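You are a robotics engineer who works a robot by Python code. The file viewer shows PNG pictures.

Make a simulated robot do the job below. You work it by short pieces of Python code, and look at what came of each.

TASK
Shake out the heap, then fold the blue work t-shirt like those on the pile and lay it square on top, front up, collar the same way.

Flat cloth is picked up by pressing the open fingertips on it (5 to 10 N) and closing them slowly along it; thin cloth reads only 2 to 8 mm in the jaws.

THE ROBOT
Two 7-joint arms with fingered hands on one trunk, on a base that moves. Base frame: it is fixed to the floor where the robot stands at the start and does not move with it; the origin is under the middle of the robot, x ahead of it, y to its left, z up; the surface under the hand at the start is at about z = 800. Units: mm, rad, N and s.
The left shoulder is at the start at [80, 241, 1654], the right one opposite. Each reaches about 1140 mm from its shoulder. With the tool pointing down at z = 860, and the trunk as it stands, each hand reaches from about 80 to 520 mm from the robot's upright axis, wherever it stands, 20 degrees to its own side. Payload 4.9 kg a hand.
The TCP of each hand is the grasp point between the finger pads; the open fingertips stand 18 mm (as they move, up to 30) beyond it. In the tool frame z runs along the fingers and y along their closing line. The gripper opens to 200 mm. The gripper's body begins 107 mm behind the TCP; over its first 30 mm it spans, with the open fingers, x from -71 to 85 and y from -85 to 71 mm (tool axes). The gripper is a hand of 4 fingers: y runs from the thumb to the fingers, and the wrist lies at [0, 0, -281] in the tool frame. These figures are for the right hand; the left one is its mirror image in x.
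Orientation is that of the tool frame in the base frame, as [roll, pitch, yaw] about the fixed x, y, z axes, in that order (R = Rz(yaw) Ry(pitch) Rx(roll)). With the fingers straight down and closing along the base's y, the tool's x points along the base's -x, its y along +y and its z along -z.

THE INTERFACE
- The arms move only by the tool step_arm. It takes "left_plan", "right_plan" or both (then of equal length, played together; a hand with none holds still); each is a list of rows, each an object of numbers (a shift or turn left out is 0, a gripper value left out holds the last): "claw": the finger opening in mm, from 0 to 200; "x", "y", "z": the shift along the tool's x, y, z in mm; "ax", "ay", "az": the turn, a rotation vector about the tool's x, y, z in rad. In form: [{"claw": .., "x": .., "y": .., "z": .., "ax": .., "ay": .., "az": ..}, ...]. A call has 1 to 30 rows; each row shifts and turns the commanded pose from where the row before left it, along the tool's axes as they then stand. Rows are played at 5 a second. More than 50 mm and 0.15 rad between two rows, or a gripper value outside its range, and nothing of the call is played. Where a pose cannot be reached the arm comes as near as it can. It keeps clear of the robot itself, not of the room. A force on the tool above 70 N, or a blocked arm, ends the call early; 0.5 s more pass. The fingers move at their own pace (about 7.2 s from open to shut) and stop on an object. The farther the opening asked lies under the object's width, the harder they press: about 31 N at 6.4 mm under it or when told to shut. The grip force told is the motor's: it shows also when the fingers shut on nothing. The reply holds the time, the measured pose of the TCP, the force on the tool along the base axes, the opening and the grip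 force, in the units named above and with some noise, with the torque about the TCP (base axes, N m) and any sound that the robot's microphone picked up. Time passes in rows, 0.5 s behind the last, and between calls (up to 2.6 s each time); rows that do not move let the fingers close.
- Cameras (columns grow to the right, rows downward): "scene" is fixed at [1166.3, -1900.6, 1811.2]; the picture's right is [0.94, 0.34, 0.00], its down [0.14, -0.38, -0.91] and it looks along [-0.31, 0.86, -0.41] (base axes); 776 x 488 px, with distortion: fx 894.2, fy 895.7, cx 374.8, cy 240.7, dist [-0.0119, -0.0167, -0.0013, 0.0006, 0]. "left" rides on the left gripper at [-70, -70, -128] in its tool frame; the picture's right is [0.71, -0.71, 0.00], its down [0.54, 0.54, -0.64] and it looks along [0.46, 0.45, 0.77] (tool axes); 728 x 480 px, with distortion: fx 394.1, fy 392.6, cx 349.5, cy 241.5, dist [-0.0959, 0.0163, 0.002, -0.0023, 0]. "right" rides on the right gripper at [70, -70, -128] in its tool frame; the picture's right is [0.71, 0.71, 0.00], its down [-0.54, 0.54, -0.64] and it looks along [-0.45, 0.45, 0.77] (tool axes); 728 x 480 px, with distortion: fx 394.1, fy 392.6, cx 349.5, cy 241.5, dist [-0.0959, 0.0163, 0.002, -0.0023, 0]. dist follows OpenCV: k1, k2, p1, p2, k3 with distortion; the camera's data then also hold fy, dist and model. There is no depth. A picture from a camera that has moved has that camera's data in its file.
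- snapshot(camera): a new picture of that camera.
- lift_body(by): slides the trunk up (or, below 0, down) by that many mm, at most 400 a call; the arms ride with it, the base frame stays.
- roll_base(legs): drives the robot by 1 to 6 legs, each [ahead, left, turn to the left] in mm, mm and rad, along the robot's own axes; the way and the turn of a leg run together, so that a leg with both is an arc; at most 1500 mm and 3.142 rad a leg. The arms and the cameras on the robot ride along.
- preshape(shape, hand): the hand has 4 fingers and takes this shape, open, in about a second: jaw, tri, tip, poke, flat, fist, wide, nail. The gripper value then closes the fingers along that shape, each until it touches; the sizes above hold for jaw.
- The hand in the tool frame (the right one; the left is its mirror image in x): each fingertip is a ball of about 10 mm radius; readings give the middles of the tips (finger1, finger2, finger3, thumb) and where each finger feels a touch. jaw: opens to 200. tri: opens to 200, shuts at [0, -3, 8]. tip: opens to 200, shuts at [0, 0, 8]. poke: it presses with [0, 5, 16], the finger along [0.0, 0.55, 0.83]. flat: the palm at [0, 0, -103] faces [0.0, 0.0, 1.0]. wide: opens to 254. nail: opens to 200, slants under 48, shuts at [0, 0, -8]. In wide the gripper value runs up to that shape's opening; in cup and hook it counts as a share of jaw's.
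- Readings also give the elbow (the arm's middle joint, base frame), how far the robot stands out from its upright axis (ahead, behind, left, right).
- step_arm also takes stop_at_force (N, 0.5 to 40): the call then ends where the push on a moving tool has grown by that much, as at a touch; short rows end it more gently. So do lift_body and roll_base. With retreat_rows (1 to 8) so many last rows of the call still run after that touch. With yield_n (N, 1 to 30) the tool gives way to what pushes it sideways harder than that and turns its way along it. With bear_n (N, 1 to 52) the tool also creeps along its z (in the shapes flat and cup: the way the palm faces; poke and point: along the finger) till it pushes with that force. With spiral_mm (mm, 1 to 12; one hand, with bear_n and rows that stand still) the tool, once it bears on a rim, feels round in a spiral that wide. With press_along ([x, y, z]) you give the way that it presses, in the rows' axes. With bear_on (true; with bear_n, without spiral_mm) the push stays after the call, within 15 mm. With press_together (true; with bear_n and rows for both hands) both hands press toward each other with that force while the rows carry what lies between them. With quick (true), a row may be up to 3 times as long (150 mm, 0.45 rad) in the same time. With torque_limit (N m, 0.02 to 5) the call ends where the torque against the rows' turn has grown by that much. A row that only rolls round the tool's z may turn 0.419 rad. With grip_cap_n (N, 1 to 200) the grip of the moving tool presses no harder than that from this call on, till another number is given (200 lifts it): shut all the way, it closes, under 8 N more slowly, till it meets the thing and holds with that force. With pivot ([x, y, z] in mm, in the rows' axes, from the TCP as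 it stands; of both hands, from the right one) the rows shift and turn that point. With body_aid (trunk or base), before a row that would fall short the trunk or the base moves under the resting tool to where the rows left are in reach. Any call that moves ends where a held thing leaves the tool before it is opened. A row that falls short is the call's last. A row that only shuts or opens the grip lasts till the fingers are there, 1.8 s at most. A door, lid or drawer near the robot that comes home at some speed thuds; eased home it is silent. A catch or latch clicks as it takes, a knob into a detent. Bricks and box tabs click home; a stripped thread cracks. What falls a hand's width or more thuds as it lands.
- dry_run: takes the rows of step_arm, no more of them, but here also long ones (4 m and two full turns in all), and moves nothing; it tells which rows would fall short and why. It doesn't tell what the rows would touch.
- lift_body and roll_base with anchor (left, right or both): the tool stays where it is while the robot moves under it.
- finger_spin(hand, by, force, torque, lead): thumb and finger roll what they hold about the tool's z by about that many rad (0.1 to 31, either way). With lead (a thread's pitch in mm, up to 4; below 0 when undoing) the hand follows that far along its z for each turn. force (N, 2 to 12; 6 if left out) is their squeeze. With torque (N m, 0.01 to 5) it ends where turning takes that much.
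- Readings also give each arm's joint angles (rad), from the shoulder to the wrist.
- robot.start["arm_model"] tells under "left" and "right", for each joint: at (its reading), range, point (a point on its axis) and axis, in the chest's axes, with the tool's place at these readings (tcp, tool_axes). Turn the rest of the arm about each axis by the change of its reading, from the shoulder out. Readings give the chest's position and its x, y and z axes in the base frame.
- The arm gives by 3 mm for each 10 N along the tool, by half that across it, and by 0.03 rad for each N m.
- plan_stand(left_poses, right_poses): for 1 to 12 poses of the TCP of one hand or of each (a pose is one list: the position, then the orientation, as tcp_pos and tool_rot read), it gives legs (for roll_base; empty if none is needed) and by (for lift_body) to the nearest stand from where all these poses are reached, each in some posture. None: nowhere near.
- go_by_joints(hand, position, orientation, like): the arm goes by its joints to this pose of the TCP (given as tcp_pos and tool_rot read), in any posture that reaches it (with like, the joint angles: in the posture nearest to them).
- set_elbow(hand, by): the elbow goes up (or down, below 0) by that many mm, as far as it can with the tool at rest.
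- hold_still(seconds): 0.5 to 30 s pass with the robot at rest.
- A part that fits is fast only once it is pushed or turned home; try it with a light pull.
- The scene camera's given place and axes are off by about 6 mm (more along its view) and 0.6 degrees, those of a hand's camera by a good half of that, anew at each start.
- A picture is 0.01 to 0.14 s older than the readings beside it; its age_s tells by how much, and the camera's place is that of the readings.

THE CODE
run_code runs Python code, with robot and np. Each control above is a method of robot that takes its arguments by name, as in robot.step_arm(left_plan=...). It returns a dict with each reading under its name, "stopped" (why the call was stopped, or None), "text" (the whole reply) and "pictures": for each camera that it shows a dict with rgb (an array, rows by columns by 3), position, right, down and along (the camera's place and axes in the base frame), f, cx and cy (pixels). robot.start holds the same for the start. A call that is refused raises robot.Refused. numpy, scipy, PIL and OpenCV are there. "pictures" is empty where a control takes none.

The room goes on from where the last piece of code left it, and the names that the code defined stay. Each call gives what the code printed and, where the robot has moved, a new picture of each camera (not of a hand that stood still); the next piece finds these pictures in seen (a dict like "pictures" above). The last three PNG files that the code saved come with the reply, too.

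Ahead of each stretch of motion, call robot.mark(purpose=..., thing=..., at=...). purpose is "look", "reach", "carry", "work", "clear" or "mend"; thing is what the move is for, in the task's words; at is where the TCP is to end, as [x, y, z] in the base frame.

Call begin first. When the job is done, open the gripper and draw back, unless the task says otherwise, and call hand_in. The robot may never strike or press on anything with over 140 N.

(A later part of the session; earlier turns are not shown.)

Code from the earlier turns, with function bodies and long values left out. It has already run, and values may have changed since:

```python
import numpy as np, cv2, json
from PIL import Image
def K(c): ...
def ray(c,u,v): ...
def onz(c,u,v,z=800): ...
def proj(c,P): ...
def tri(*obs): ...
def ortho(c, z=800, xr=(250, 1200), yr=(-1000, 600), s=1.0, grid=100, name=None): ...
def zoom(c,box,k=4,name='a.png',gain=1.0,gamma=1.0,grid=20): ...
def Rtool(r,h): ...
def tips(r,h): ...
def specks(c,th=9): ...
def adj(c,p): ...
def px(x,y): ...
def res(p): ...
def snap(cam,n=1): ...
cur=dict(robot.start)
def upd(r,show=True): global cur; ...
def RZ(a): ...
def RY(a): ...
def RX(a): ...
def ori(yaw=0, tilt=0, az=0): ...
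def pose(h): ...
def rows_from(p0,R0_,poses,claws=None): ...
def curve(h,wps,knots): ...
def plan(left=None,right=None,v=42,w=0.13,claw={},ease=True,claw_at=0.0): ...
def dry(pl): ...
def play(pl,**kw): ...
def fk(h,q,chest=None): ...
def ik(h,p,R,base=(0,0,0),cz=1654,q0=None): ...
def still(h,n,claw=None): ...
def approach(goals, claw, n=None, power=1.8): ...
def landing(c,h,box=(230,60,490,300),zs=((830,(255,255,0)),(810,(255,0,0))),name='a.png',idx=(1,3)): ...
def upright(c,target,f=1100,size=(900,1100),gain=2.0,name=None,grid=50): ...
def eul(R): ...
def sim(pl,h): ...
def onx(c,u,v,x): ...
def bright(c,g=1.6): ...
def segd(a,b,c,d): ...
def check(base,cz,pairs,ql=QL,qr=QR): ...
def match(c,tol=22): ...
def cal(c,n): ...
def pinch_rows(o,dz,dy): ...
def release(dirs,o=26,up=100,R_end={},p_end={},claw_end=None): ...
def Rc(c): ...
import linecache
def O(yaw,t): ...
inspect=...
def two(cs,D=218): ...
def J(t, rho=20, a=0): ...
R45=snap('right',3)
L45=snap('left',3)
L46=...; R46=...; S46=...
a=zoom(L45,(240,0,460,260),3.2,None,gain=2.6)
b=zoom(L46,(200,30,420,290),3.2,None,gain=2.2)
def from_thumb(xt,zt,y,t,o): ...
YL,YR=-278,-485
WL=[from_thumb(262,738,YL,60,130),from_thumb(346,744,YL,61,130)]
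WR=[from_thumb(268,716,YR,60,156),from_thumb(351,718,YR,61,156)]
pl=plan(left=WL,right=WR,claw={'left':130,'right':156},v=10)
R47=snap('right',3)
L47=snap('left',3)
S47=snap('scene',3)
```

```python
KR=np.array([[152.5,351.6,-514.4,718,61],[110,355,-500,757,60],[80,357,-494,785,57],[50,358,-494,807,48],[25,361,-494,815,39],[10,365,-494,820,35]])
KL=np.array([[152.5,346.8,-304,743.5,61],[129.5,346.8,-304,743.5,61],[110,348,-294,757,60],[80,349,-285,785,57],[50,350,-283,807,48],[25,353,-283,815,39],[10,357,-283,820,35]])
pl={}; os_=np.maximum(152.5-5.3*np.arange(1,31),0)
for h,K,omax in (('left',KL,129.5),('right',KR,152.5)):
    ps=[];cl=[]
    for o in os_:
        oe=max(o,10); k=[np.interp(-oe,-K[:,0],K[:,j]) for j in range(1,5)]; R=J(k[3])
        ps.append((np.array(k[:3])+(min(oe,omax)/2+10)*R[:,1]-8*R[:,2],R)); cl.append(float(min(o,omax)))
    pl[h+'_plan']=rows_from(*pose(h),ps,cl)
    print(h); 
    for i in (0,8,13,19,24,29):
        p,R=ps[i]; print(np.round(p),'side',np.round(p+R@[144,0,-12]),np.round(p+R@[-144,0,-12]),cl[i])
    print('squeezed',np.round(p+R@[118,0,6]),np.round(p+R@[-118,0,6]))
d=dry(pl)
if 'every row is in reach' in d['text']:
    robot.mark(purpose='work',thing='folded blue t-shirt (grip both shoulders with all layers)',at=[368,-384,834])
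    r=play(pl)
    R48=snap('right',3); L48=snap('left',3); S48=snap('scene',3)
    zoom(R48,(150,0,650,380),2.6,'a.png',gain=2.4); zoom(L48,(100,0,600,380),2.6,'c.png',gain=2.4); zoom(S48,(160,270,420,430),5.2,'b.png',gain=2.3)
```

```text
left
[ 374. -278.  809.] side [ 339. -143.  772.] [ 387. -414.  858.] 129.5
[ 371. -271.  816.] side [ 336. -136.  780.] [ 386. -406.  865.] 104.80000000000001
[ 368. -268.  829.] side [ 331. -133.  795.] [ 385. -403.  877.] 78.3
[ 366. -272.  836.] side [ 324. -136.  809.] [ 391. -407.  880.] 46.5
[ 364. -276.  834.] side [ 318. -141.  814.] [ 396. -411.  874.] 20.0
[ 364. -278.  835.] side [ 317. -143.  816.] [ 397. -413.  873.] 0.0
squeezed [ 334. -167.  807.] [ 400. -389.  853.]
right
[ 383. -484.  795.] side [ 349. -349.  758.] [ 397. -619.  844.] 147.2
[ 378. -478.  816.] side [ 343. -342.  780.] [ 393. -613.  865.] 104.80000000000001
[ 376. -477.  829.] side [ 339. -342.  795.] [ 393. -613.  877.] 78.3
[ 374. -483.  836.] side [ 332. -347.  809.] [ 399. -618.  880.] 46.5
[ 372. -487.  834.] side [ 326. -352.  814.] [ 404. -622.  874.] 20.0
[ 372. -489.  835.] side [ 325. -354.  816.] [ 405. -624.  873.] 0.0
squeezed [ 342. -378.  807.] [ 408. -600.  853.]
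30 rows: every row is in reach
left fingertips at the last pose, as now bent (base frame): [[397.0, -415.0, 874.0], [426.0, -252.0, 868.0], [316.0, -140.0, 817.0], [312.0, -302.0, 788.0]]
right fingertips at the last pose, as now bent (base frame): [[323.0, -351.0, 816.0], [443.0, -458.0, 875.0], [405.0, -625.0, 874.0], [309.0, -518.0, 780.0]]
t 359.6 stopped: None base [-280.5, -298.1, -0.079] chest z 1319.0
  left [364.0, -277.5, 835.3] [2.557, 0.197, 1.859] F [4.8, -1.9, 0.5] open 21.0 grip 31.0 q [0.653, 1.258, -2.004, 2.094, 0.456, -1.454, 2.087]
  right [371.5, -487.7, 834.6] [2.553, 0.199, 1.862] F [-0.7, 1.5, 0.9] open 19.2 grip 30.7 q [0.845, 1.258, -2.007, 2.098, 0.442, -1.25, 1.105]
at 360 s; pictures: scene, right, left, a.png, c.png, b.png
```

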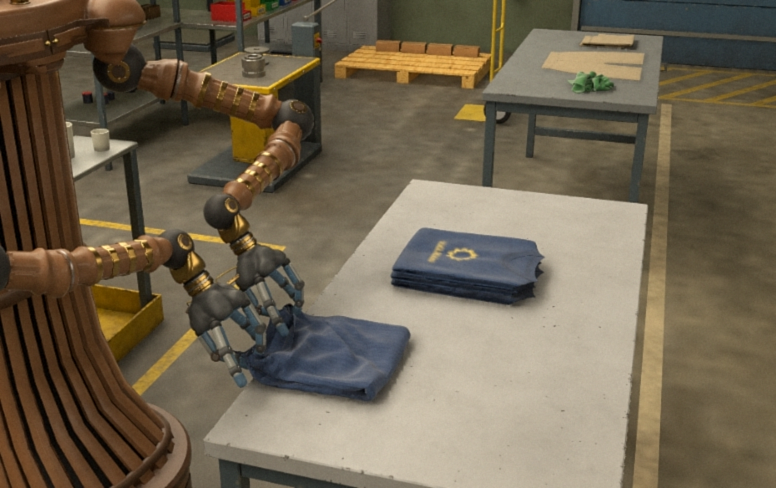

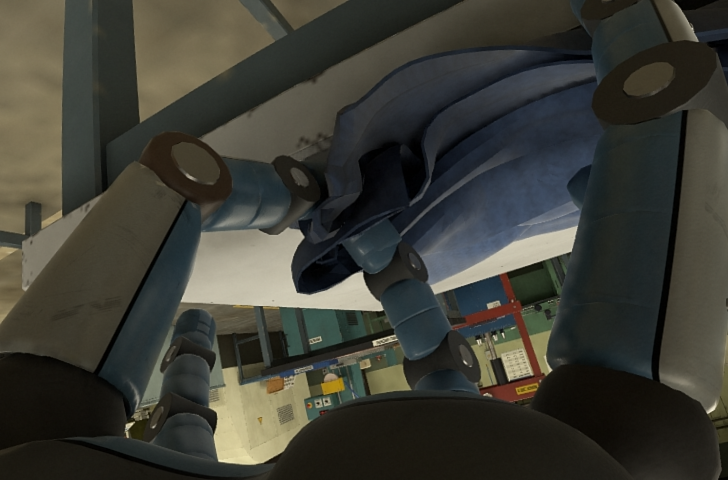

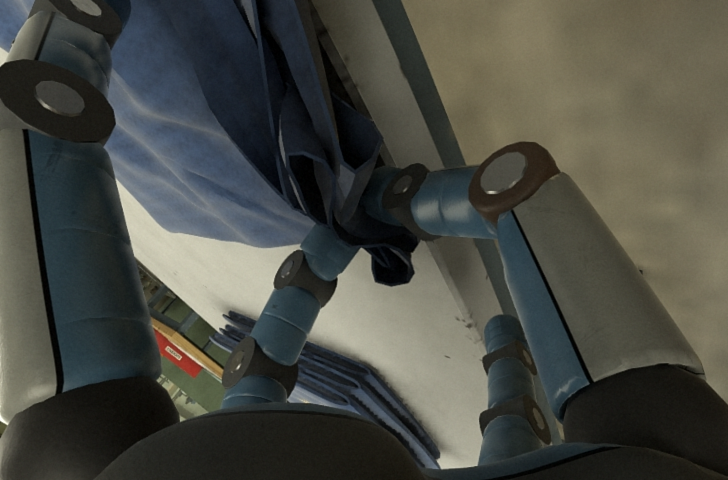

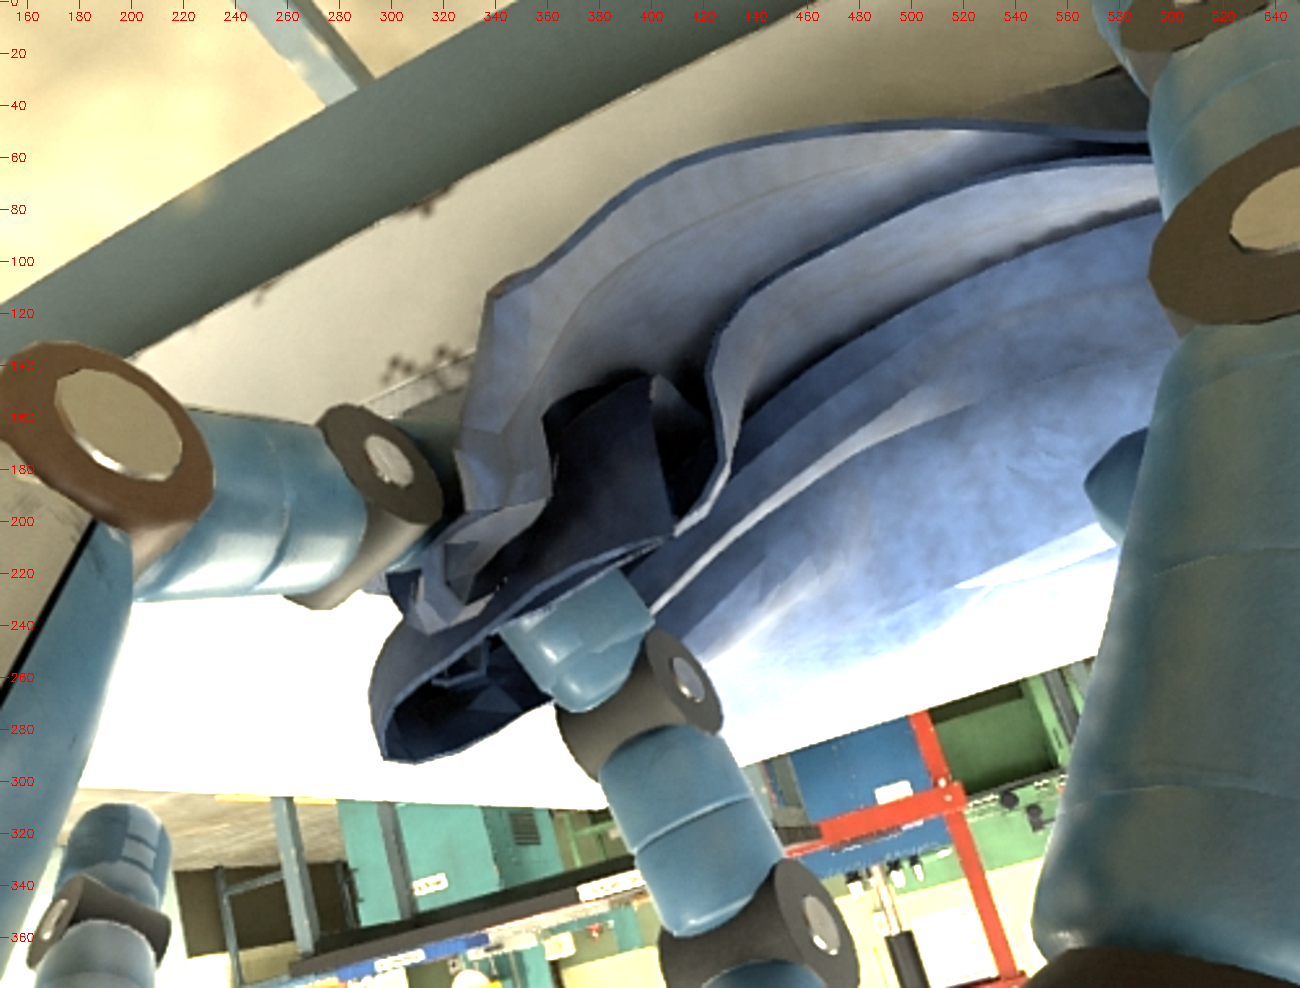

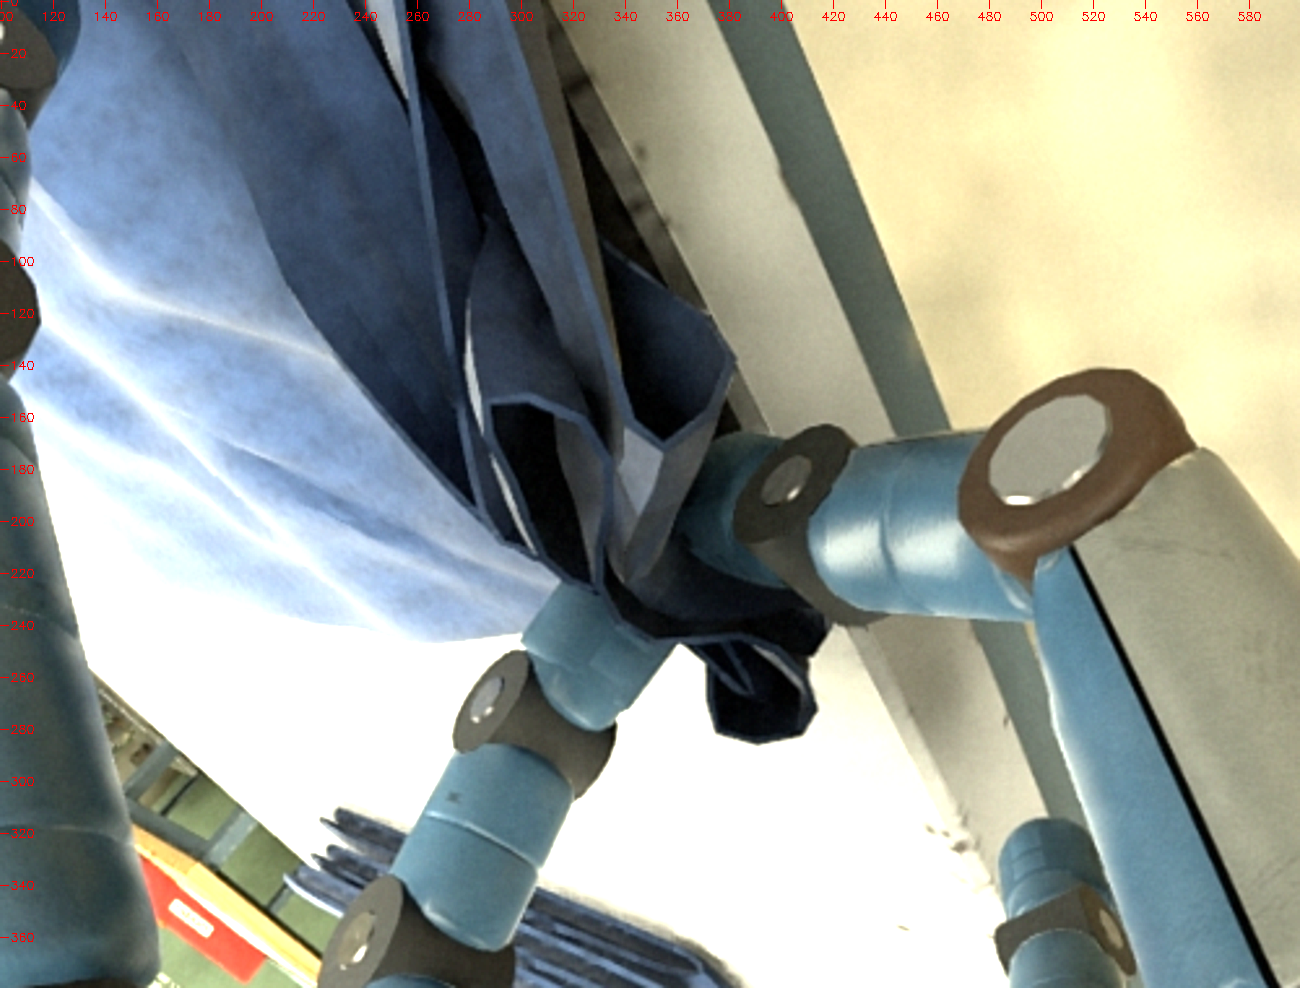

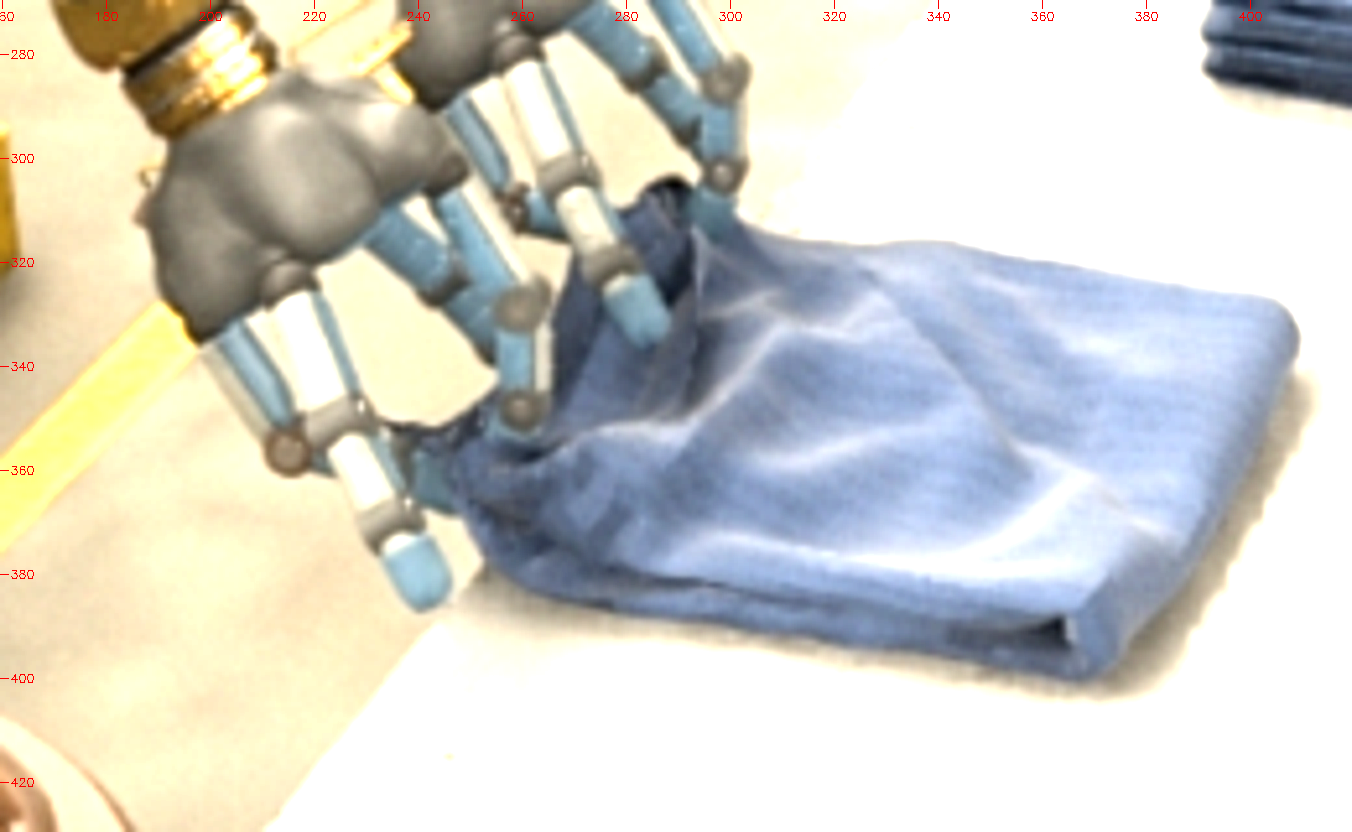

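```python
ql=np.array(cur['left_joint angles']); qr=np.array(cur['right_joint angles'])
def pr(cs,D=214):
    t=two(cs,D); return list(zip(t['left'],t['right']))
for bx,cz in ((-40,1320),(-40,1450),(120,1450),(120,1520),(40,1450)):
    print(bx,cz)
    check((bx,127+(bx-511)*0.047,0.047),cz,pr([(520,127,1190,2.7,-68,0),(540,128,1120,2.7,-68,0),(680,135,1060,2.7,-70,-18),(783,140,900,2.7,-72,-35),(850,143,960,2.7,-72,-30)]),ql,qr)
```

```text
-40 1320
 L 0 [0.7, 1.6, -1.2, 2.0, 1.7, -1.9, 1.7] R 0 [0.7, 1.7, -1.3, 2.0, 1.8, -1.8, 1.0] gap 214 elb [ 392.7  605.5 1332.5] [ 428.4 -370.9 1371.7]
 L 0 [0.7, 1.5, -1.3, 2.0, 1.6, -1.8, 1.7] R 0 [0.7, 1.6, -1.4, 2.0, 1.7, -1.7, 1.0] gap 214 elb [ 390.   608.2 1292.2] [ 431.1 -371.7 1331.9]
 L 0 [0.5, 1.4, -1.3, 1.3, 1.7, -1.9, 1.2] R 0 [0.4, 1.5, -1.5, 1.3, 1.7, -1.9, 0.6] gap 213 elb [ 434.4  525.  1262.7] [ 484.4 -245.5 1305.6]
 L 46 [-0.0, 1.3, -1.3, 0.2, 1.6, -1.8, 0.5] R 56 [-0.1, 1.4, -1.5, 0.2, 1.5, -1.9, 0.0] gap 213 elb [ 466.4  322.9 1231.9] [ 477.3  -30.5 1235.2]
 L 72 [-0.0, 1.4, -1.1, 0.2, 1.3, -1.8, 0.5] R 80 [-0.1, 1.4, -1.2, 0.2, 1.2, -1.8, 0.0] gap 214 elb [ 472.5  322.3 1271.3] [ 484.5  -35.6 1273.9]
-40 1450
 L 0 [0.7, 1.4, -1.4, 2.1, 1.5, -1.8, 1.7] R 0 [0.7, 1.5, -1.5, 2.1, 1.6, -1.7, 1.0] gap 214 elb [ 379.1  617.7 1391. ] [ 425.2 -379.6 1423.2]
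 L 0 [0.7, 1.4, -1.5, 2.0, 1.4, -1.7, 1.7] R 0 [0.7, 1.4, -1.6, 2.0, 1.4, -1.6, 1.0] gap 214 elb [ 373.9  614.6 1355.9] [ 423.6 -375.2 1386.6]
 L 0 [0.5, 1.3, -1.5, 1.3, 1.6, -1.7, 1.1] R 0 [0.4, 1.4, -1.6, 1.2, 1.6, -1.8, 0.6] gap 213 elb [ 423.9  519.5 1333.1] [ 478.5 -237.9 1367.3]
 L 71 [-0.0, 1.2, -1.4, 0.2, 1.6, -1.7, 0.5] R 80 [-0.1, 1.2, -1.6, 0.2, 1.5, -1.7, 0.0] gap 213 elb [ 450.6  323.4 1303.4] [ 462.3  -34.2 1307. ]
 L 89 [-0.0, 1.3, -1.2, 0.2, 1.3, -1.6, 0.5] R 96 [-0.1, 1.3, -1.3, 0.2, 1.2, -1.7, 0.0] gap 214 elb [ 461.6  322.4 1340.8] [ 474.2  -38.  1343.7]
120 1450
 L 0 [0.8, 1.5, -1.5, 2.5, 1.6, -1.7, 2.1] R 0 [0.8, 1.6, -1.5, 2.5, 1.6, -1.6, 1.4] gap 214 elb [ 526.4  644.7 1414. ] [ 572.8 -391.7 1457.9]
 L 0 [0.8, 1.4, -1.6, 2.4, 1.4, -1.6, 2.0] R 0 [0.8, 1.5, -1.7, 2.4, 1.4, -1.5, 1.3] gap 214 elb [ 516.6  648.6 1375.3] [ 570.7 -392.5 1416.9]
 L 0 [0.7, 1.3, -1.6, 1.8, 1.6, -1.7, 1.4] R 0 [0.6, 1.4, -1.7, 1.8, 1.6, -1.7, 0.9] gap 213 elb [ 527.   617.1 1322.5] [ 607.  -322.1 1374.6]
 L 0 [0.3, 1.1, -1.6, 0.9, 1.7, -1.7, 0.8] R 0 [0.2, 1.2, -1.7, 0.8, 1.7, -1.8, 0.4] gap 211 elb [ 576.1  468.7 1258.3] [ 627.1 -138.1 1286.7]
 L 0 [0.3, 1.2, -1.5, 0.7, 1.7, -1.7, 0.8] R 0 [0.1, 1.3, -1.7, 0.6, 1.7, -1.8, 0.3] gap 212 elb [ 603.3  437.9 1305.2] [ 640.4 -109.1 1326.7]
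120 1520
 L 0 [0.8, 1.4, -1.7, 2.5, 1.4, -1.7, 2.1] R 0 [0.8, 1.5, -1.7, 2.5, 1.4, -1.6, 1.4] gap 214 elb [ 516.   647.5 1438.4] [ 568.5 -392.3 1468.2]
 L 0 [0.8, 1.3, -1.8, 2.4, 1.2, -1.6, 2.0] R 0 [0.8, 1.4, -1.8, 2.4, 1.3, -1.5, 1.3] gap 214 elb [ 505.   648.7 1405.6] [ 561.6 -392.1 1432.4]
 L 0 [0.7, 1.2, -1.7, 1.8, 1.5, -1.6, 1.4] R 0 [0.6, 1.3, -1.8, 1.7, 1.5, -1.6, 0.9] gap 213 elb [ 519.1  610.1 1361.2] [ 599.2 -314.7 1399.4]
 L 0 [0.2, 1.1, -1.6, 0.6, 1.7, -1.6, 0.7] R 0 [0.0, 1.1, -1.7, 0.5, 1.6, -1.7, 0.2] gap 211 elb [ 574.9  418.9 1303.9] [ 606.7  -73.2 1319.3]
 L 0 [0.1, 1.2, -1.6, 0.5, 1.7, -1.7, 0.6] R 2 [-0.1, 1.2, -1.7, 0.2, 1.6, -1.7, 0.1] gap 212 elb [ 600.7  383.8 1348.6] [ 613.   -20.6 1356.4]
40 1450
 L 0 [0.7, 1.4, -1.5, 2.3, 1.6, -1.7, 1.9] R 0 [0.8, 1.5, -1.5, 2.3, 1.6, -1.6, 1.2] gap 214 elb [ 447.9  636.9 1398.8] [ 494.9 -392.2 1437.7]
 L 0 [0.8, 1.4, -1.6, 2.3, 1.4, -1.7, 1.8] R 0 [0.8, 1.5, -1.6, 2.3, 1.4, -1.6, 1.2] gap 214 elb [ 440.3  637.  1362.2] [ 492.9 -390.3 1399.3]
 L 0 [0.6, 1.3, -1.5, 1.6, 1.6, -1.7, 1.3] R 0 [0.5, 1.4, -1.6, 1.5, 1.6, -1.7, 0.8] gap 213 elb [ 473.7  575.1 1323.3] [ 541.9 -288.4 1367.9]
 L 16 [-0.0, 1.2, -1.5, 0.2, 1.7, -1.7, 0.5] R 26 [-0.1, 1.2, -1.6, 0.2, 1.5, -1.8, 0.0] gap 212 elb [ 524.9  322.9 1288.5] [ 535.4  -24.4 1292.3]
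 L 32 [-0.0, 1.3, -1.3, 0.2, 1.4, -1.7, 0.5] R 41 [-0.1, 1.3, -1.3, 0.2, 1.3, -1.8, 0.0] gap 213 elb [ 538.4  322.  1329.4] [ 549.8  -28.3 1332.4]
at 360 s; pictures: none, as the robot has not moved
```

```python
check((65,106,0.047),1320,pr([(520,127,1190,2.7,-68,0),(680,135,1060,2.7,-70,-15),(783,140,900,2.7,-72,-28),(830,143,950,2.7,-72,-22)]),ql,qr)
robot.mark(purpose='carry',thing='folded blue t-shirt (to the pile)',at=[783,140,895])
def two2(cs,D):
    Lw=[];Rw=[]
    for (x,y,z,a,t),D_ in zip(cs,D):
        h=RZ(a)@np.array([0,D_/2,0]); c=np.array([x,y,z],float); R=J(t,20,a)
        Lw.append((c+h,R)); Rw.append((c-h,R))
    return dict(left=Lw,right=Rw)
pl=plan(**two2([(376,-382,910,2,32),(400,-378,1010,1,20),(415,-370,1110,-1,8),(380,-358,1180,-3,0)],[212,214,215,216]),v=28); d=dry(pl)
if 'every row is in reach' in d['text']:
    r=play(pl)
    S49=snap('scene',3); zoom(S49,(170,130,430,420),3.8,'b.png',gain=2.3)
```

```text
L 0 [0.7, 1.6, -1.2, 2.3, 1.9, -1.8, 2.0] R 0 [0.8, 1.7, -1.2, 2.3, 1.9, -1.7, 1.3] gap 214 elb [ 481.4  630.3 1352.9] [ 513.6 -388.3 1399.6]
 L 0 [0.6, 1.4, -1.4, 1.7, 1.7, -1.8, 1.4] R 0 [0.6, 1.6, -1.5, 1.7, 1.8, -1.8, 0.9] gap 213 elb [ 502.3  596.7 1258.9] [ 563.5 -315.5 1316. ]
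 L 0 [0.4, 1.3, -1.5, 1.0, 1.7, -1.8, 0.9] R 0 [0.2, 1.4, -1.7, 0.9, 1.7, -1.8, 0.5] gap 212 elb [ 541.5  485.1 1195.1] [ 592.1 -174.8 1231.7]
 L 0 [0.3, 1.4, -1.5, 0.9, 1.6, -1.8, 0.9] R 0 [0.2, 1.4, -1.6, 0.9, 1.7, -1.8, 0.4] gap 213 elb [ 555.9  470.3 1234.2] [ 598.3 -167.3 1265.2]
15 rows: every row is in reach
left fingertips at the last pose, as now bent (base frame): [[421.0, -361.0, 1174.0], [396.0, -246.0, 1177.0], [353.0, -138.0, 1174.0], [374.0, -253.0, 1176.0]]
right fingertips at the last pose, as now bent (base frame): [[342.0, -354.0, 1174.0], [384.0, -463.0, 1177.0], [409.0, -576.0, 1174.0], [364.0, -469.0, 1176.0]]
t 363.1 stopped: None base [-280.5, -298.1, -0.079] chest z 1317.0
  left [387.1, -249.5, 1179.7] [-3.136, -0.002, 1.862] F [2.0, -3.1, -1.0] open 20.0 grip 30.8 q [0.627, 1.721, -1.379, 1.766, 1.758, -1.728, 1.543]
  right [375.7, -464.8, 1180.0] [-3.136, 0.002, 1.862] F [0.7, 0.8, -2.4] open 19.0 grip 30.6 q [0.618, 1.731, -1.389, 1.745, 1.759, -1.721, 0.782]
at 364 s; pictures: scene, right, left, b.png
```

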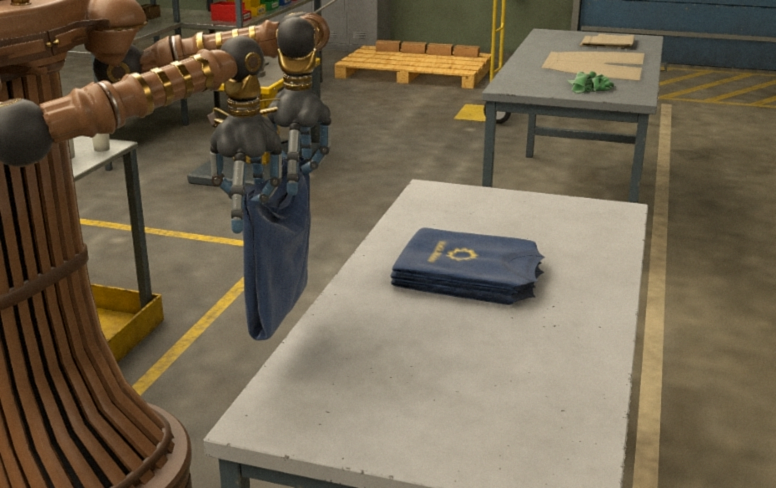

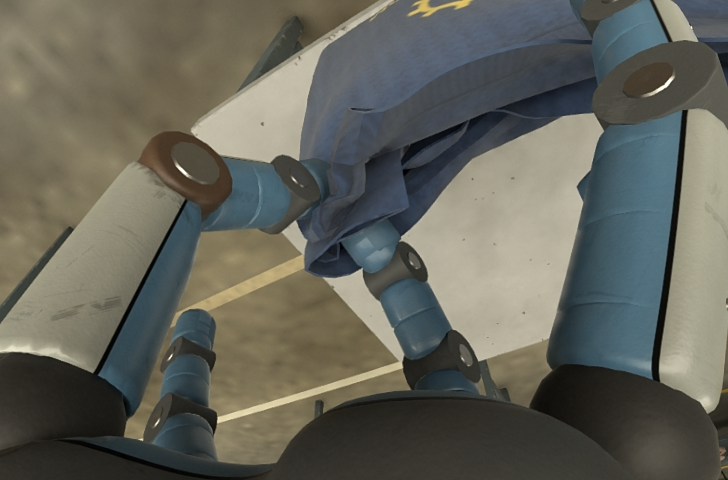

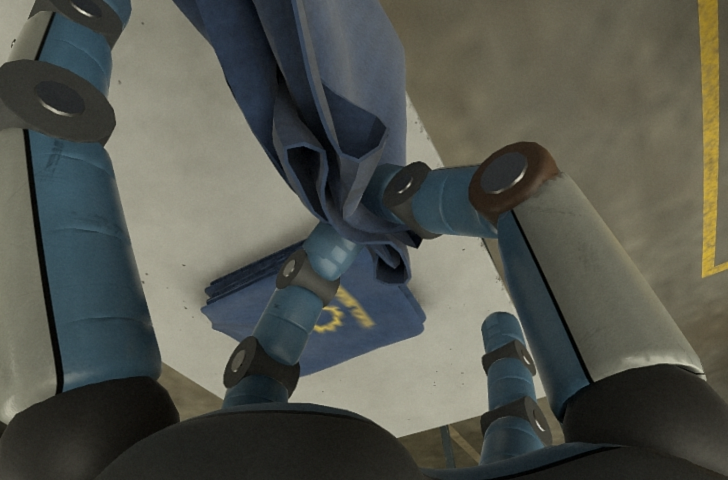

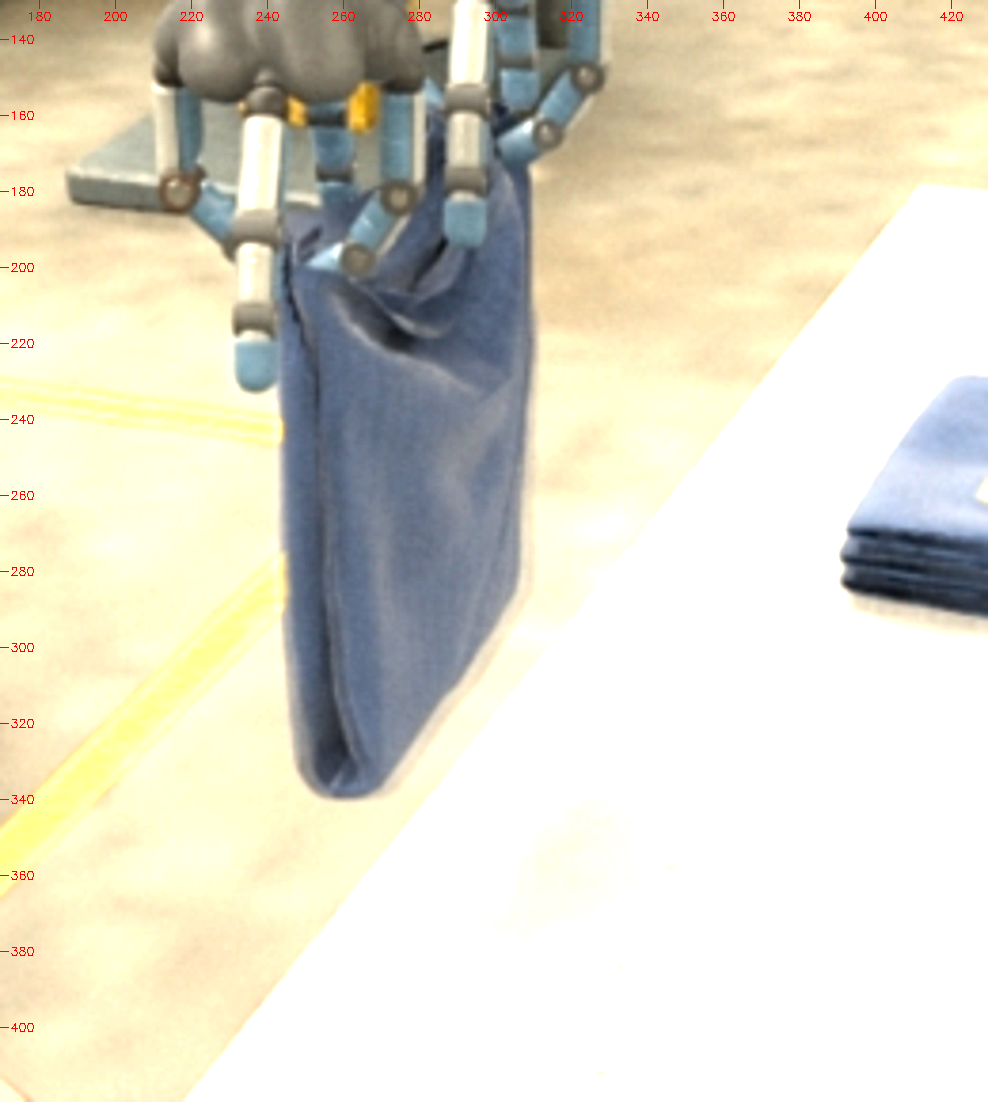

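```python
def ony(c,u,v,y):
    dd=ray(c,u,v); dd=np.array(dd).ravel()[-3:]; o=np.array(c['position']); return o+dd*(y-o[1])/dd[1]
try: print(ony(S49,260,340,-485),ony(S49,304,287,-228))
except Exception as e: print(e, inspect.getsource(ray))
pl=plan(**two2([(290,-345,1192,-4,0),(185,-335,1195,-4.5,0)],[216,216]),v=26); d=dry(pl)
if 'every row is in reach' in d['text']:
    r=play(pl)
    bx,by,bh=cur['robot x, y, heading']; turn=0.047-bh
    dv=RZ(-np.degrees(bh+turn/2))@np.array([62-bx,106-by,0]); print(dv,turn)
    if not r['stopped']:
        r=upd(robot.roll_base(legs=[[float(dv[0]),float(dv[1]),float(turn)]]))
    S50=snap('scene',3); zoom(S50,(320,60,580,320),4.2,'b.png',gain=2.3)
    R50=snap('right',3); L50=snap('left',3)
```

```text
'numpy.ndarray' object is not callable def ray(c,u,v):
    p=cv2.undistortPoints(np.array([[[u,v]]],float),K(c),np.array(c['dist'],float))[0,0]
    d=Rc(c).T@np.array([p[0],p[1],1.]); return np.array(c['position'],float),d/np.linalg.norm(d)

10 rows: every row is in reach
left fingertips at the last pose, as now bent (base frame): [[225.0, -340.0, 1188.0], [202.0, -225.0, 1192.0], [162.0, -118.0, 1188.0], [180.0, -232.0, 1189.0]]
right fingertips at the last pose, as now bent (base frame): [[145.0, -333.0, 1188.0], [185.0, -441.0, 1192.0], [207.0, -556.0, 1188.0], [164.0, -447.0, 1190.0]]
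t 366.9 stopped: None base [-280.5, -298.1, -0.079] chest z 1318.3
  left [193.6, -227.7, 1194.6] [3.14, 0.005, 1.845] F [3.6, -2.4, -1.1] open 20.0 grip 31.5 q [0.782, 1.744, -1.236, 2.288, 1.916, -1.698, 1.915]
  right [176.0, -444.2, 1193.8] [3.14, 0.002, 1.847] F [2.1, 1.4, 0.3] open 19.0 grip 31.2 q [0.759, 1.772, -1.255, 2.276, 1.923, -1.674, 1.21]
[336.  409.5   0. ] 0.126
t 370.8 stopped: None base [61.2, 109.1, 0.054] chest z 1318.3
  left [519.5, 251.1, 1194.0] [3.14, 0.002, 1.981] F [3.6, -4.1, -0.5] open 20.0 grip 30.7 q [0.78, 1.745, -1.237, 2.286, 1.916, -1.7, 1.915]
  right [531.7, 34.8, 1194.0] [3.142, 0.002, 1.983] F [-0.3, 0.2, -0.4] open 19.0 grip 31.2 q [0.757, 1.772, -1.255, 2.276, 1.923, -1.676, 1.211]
at 371 s; pictures: scene, right, left, b.png
```

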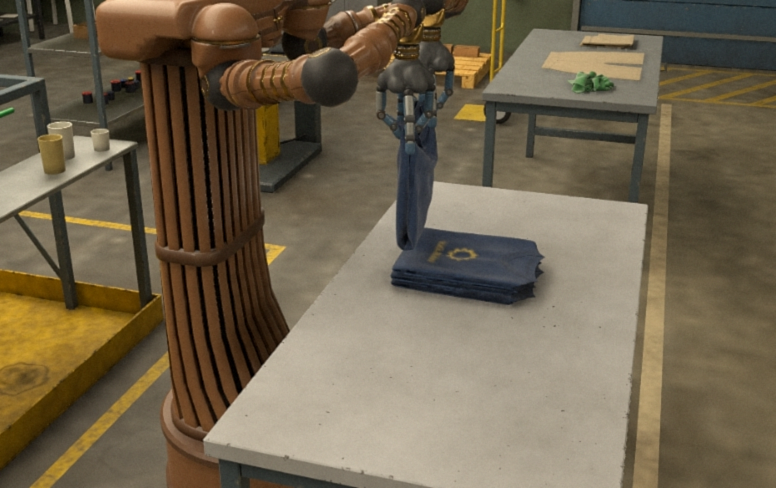

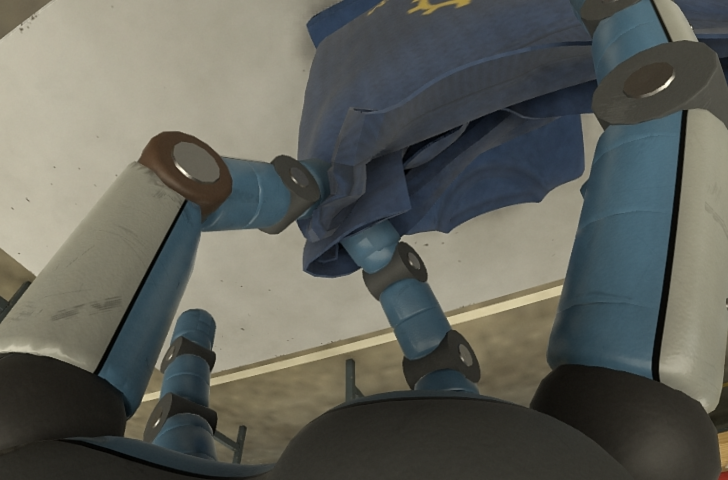

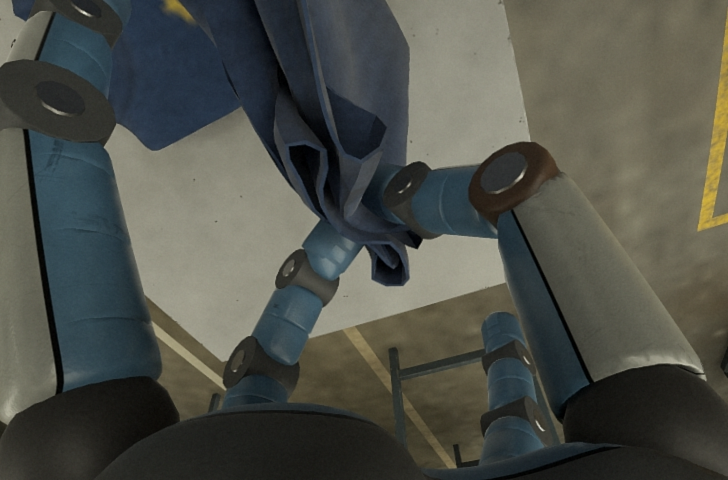

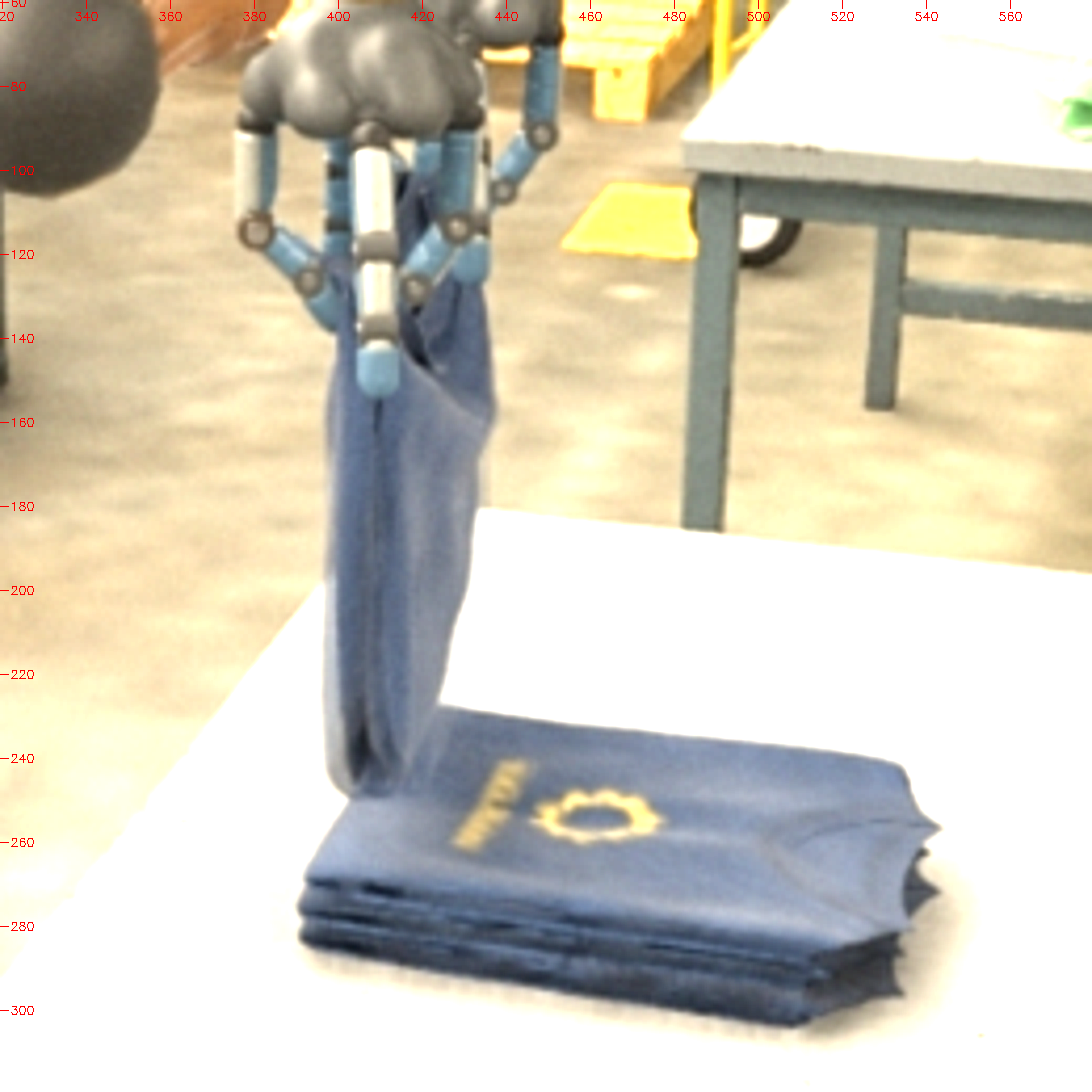

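```python
def moved(c,c0,a0,c1,a1):
    Rz=RZ(a1-a0); n=dict(c); n['position']=Rz@(np.array(c['position'])-c0)+c1
    for k in('right','down','along'): n[k]=Rz@np.array(c[k])
    return n
pL0,pR0=np.array([387.1,-249.5,1179.7]),np.array([375.7,-464.8,1180.0]); pL1,pR1=pose('left')[0],pose('right')[0]
ang=lambda l,r_: np.degrees(np.arctan2(-(l[0]-r_[0]),l[1]-r_[1]))
V49=moved(S49,(pL0+pR0)/2,ang(pL0,pR0),(pL1+pR1)/2,ang(pL1,pR1)); print(ang(pL0,pR0),ang(pL1,pR1),(pL1+pR1)/2)
print('R bottom',tri((V49,259,339),(S50,407,248.5)))
print('R inner',tri((V49,259,333),(S50,407,243)))
print('R mid seam',tri((V49,254,262),(S50,409,182)))
a=zoom(S49,(235,250,325,350),9,None,gain=2.8,grid=10); b=zoom(S50,(375,175,465,275),9,None,gain=2.8,grid=10); Image.fromarray(np.hstack([a,b])).save('b.png')
ortho(bright(R50,2.0),z=855,xr=(460,900),yr=(-60,340),s=2.2,grid=50,name='a.png'); ortho(bright(L50,2.0),z=855,xr=(460,900),yr=(-60,340),s=2.2,grid=50,name='c.png');
```

```text
-3.0309451577933175 3.228241638554803 [ 525.6  142.9 1194. ]
Traceback (most recent call last):
  File "code136", line 9, in <module>
    print('R bottom',tri((V49,259,339),(S50,407,248.5)))
                     ~~~^^^^^^^^^^^^^^^^^^^^^^^^^^^^^^^
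  File "code2", line 21, in tri
    o,d=ray(c,u,v);M=np.eye(3)-np.outer(d,d);A+=M;b+=M@o;L.append((o,M))
        ~~~^^^^^^^
  File "code2", line 6, in ray
    p=cv2.undistortPoints(np.array([[[u,v]]],float),K(c),np.array(c['dist'],float))[0,0]
                                                    ~^^^
TypeError: 'numpy.ndarray' object is not callable
at 371 s; pictures: none, as the robot has not moved
```

```python
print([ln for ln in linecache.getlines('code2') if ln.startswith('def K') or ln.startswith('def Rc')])
def K(c): return np.array([[c['f'],0,c['cx']],[0,c.get('fy',c['f']),c['cy']],[0,0,1.]])
print('R bottom',tri((V49,259,339),(S50,407,248.5)))
print('R inner',tri((V49,259,333),(S50,407,243)))
print('R mid seam',tri((V49,254,262),(S50,409,182)))
a=zoom(S49,(235,250,325,350),8,None,gain=2.8,grid=10); b=zoom(S50,(375,175,465,275),8,None,gain=2.8,grid=10); Image.fromarray(np.hstack([a,b])).save('b.png')
ortho(bright(R50,2.0),z=855,xr=(460,900),yr=(-60,340),s=2.2,grid=50,name='a.png'); ortho(bright(L50,2.0),z=855,xr=(460,900),yr=(-60,340),s=2.2,grid=50,name='c.png');
```

```text
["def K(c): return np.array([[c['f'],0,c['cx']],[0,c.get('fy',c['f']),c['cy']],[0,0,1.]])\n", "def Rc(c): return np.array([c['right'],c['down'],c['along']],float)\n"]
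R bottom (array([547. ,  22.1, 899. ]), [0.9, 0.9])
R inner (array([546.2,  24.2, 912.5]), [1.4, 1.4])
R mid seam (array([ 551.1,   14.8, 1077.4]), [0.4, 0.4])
at 371 s; pictures: b.png, a.png, c.png
```

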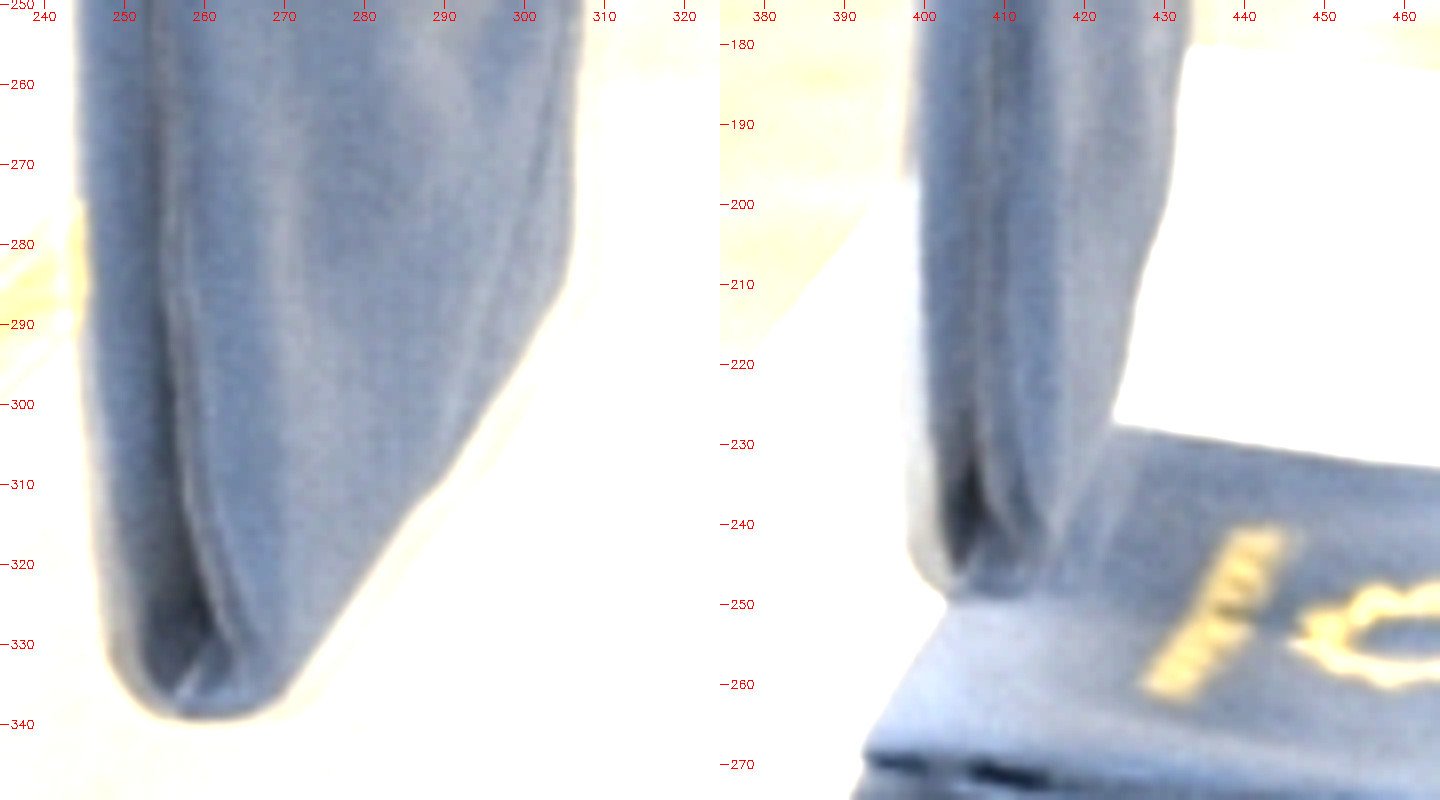

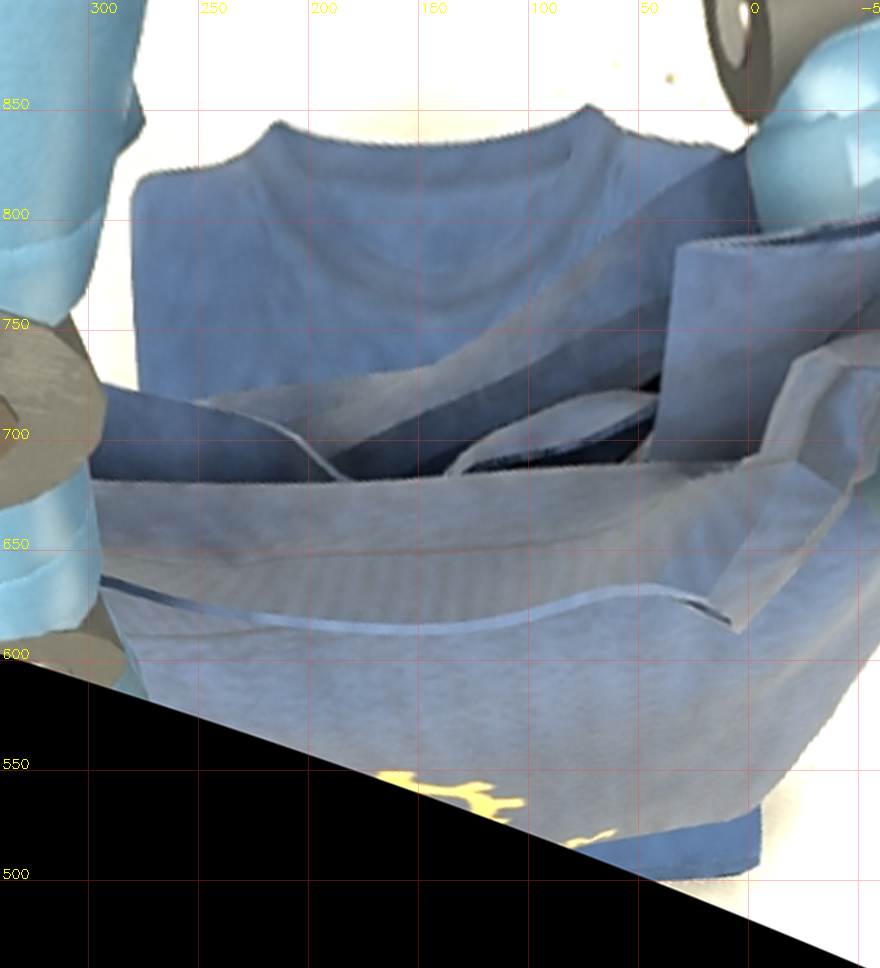

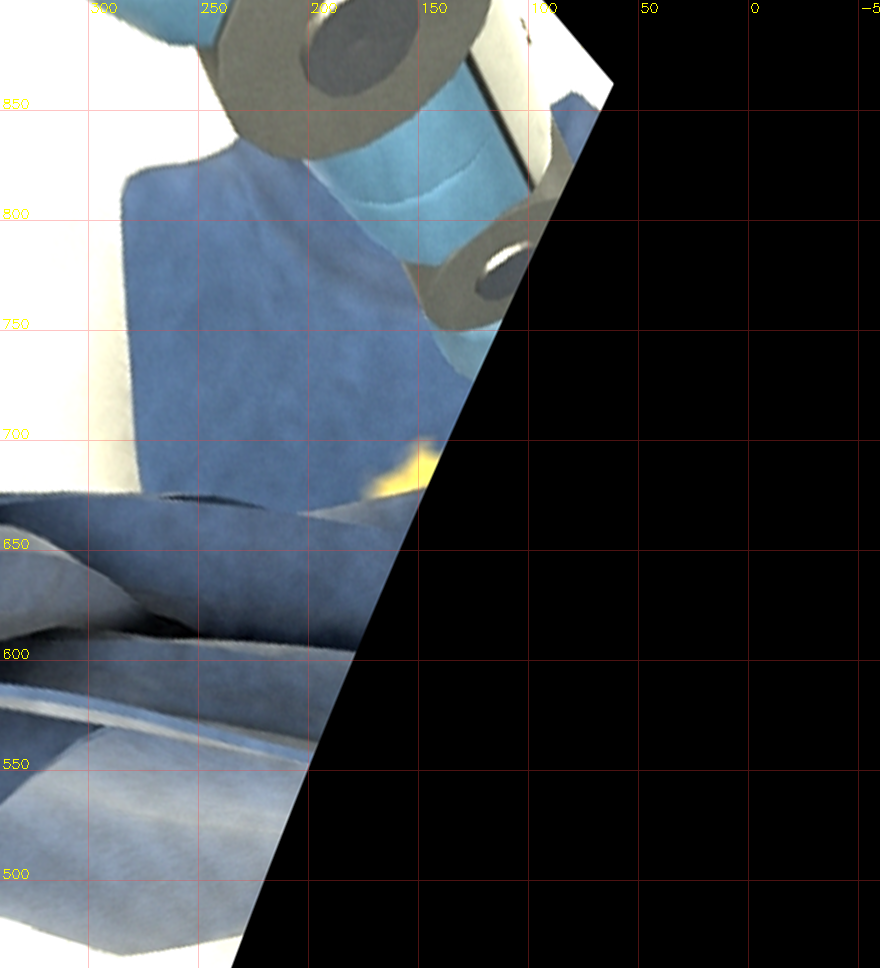

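```python
def ony(c,u,v,y):
    o,dd=ray(c,u,v); return np.round(o+dd*(y-o[1])/dd[1])
for y in (255,270,285): print(y,ony(V49,304,287,y),ony(V49,306,275,y),ony(V49,307,250,y),ony(S50,424,224,y),ony(S50,431,200,y))
for y in (5,15,25): print(y,ony(V49,259,339,y),ony(S50,407,249,y),ony(V49,247,325,y),ony(S50,398.5,240,y),ony(S50,416.5,238,y))
print('pile',onz(S50,391,276,830),onz(S50,392.5,269,848),onz(S46,419,229,850))
print('pile scene ortho'); ortho(bright(S46,1.8),z=853,xr=(460,900),yr=(-100,340),s=2.2,grid=50,name='a.png');
```

```text
255 [519. 255. 906.] [525. 255. 938.] [ 530.  255. 1001.] [520. 255. 870.] [538. 255. 942.]
270 [509. 270. 897.] [516. 270. 929.] [521. 270. 993.] [516. 270. 864.] [533. 270. 936.]
285 [500. 285. 889.] [507. 285. 921.] [512. 285. 985.] [511. 285. 857.] [529. 285. 930.]
5 [559.   5. 910.] [552.   5. 907.] [532.   5. 936.] [530.   5. 927.] [576.   5. 940.]
15 [552.  15. 903.] [549.  15. 902.] [525.  15. 929.] [526.  15. 923.] [573.  15. 935.]
25 [545.  25. 896.] [546.  25. 897.] [518.  25. 922.] [523.  25. 918.] [570.  25. 931.]
pile [513.8  -2.7 830. ] [516.3   1.3 848. ] [503.9 262.3 850. ]
pile scene ortho
at 371 s; pictures: a.png
```

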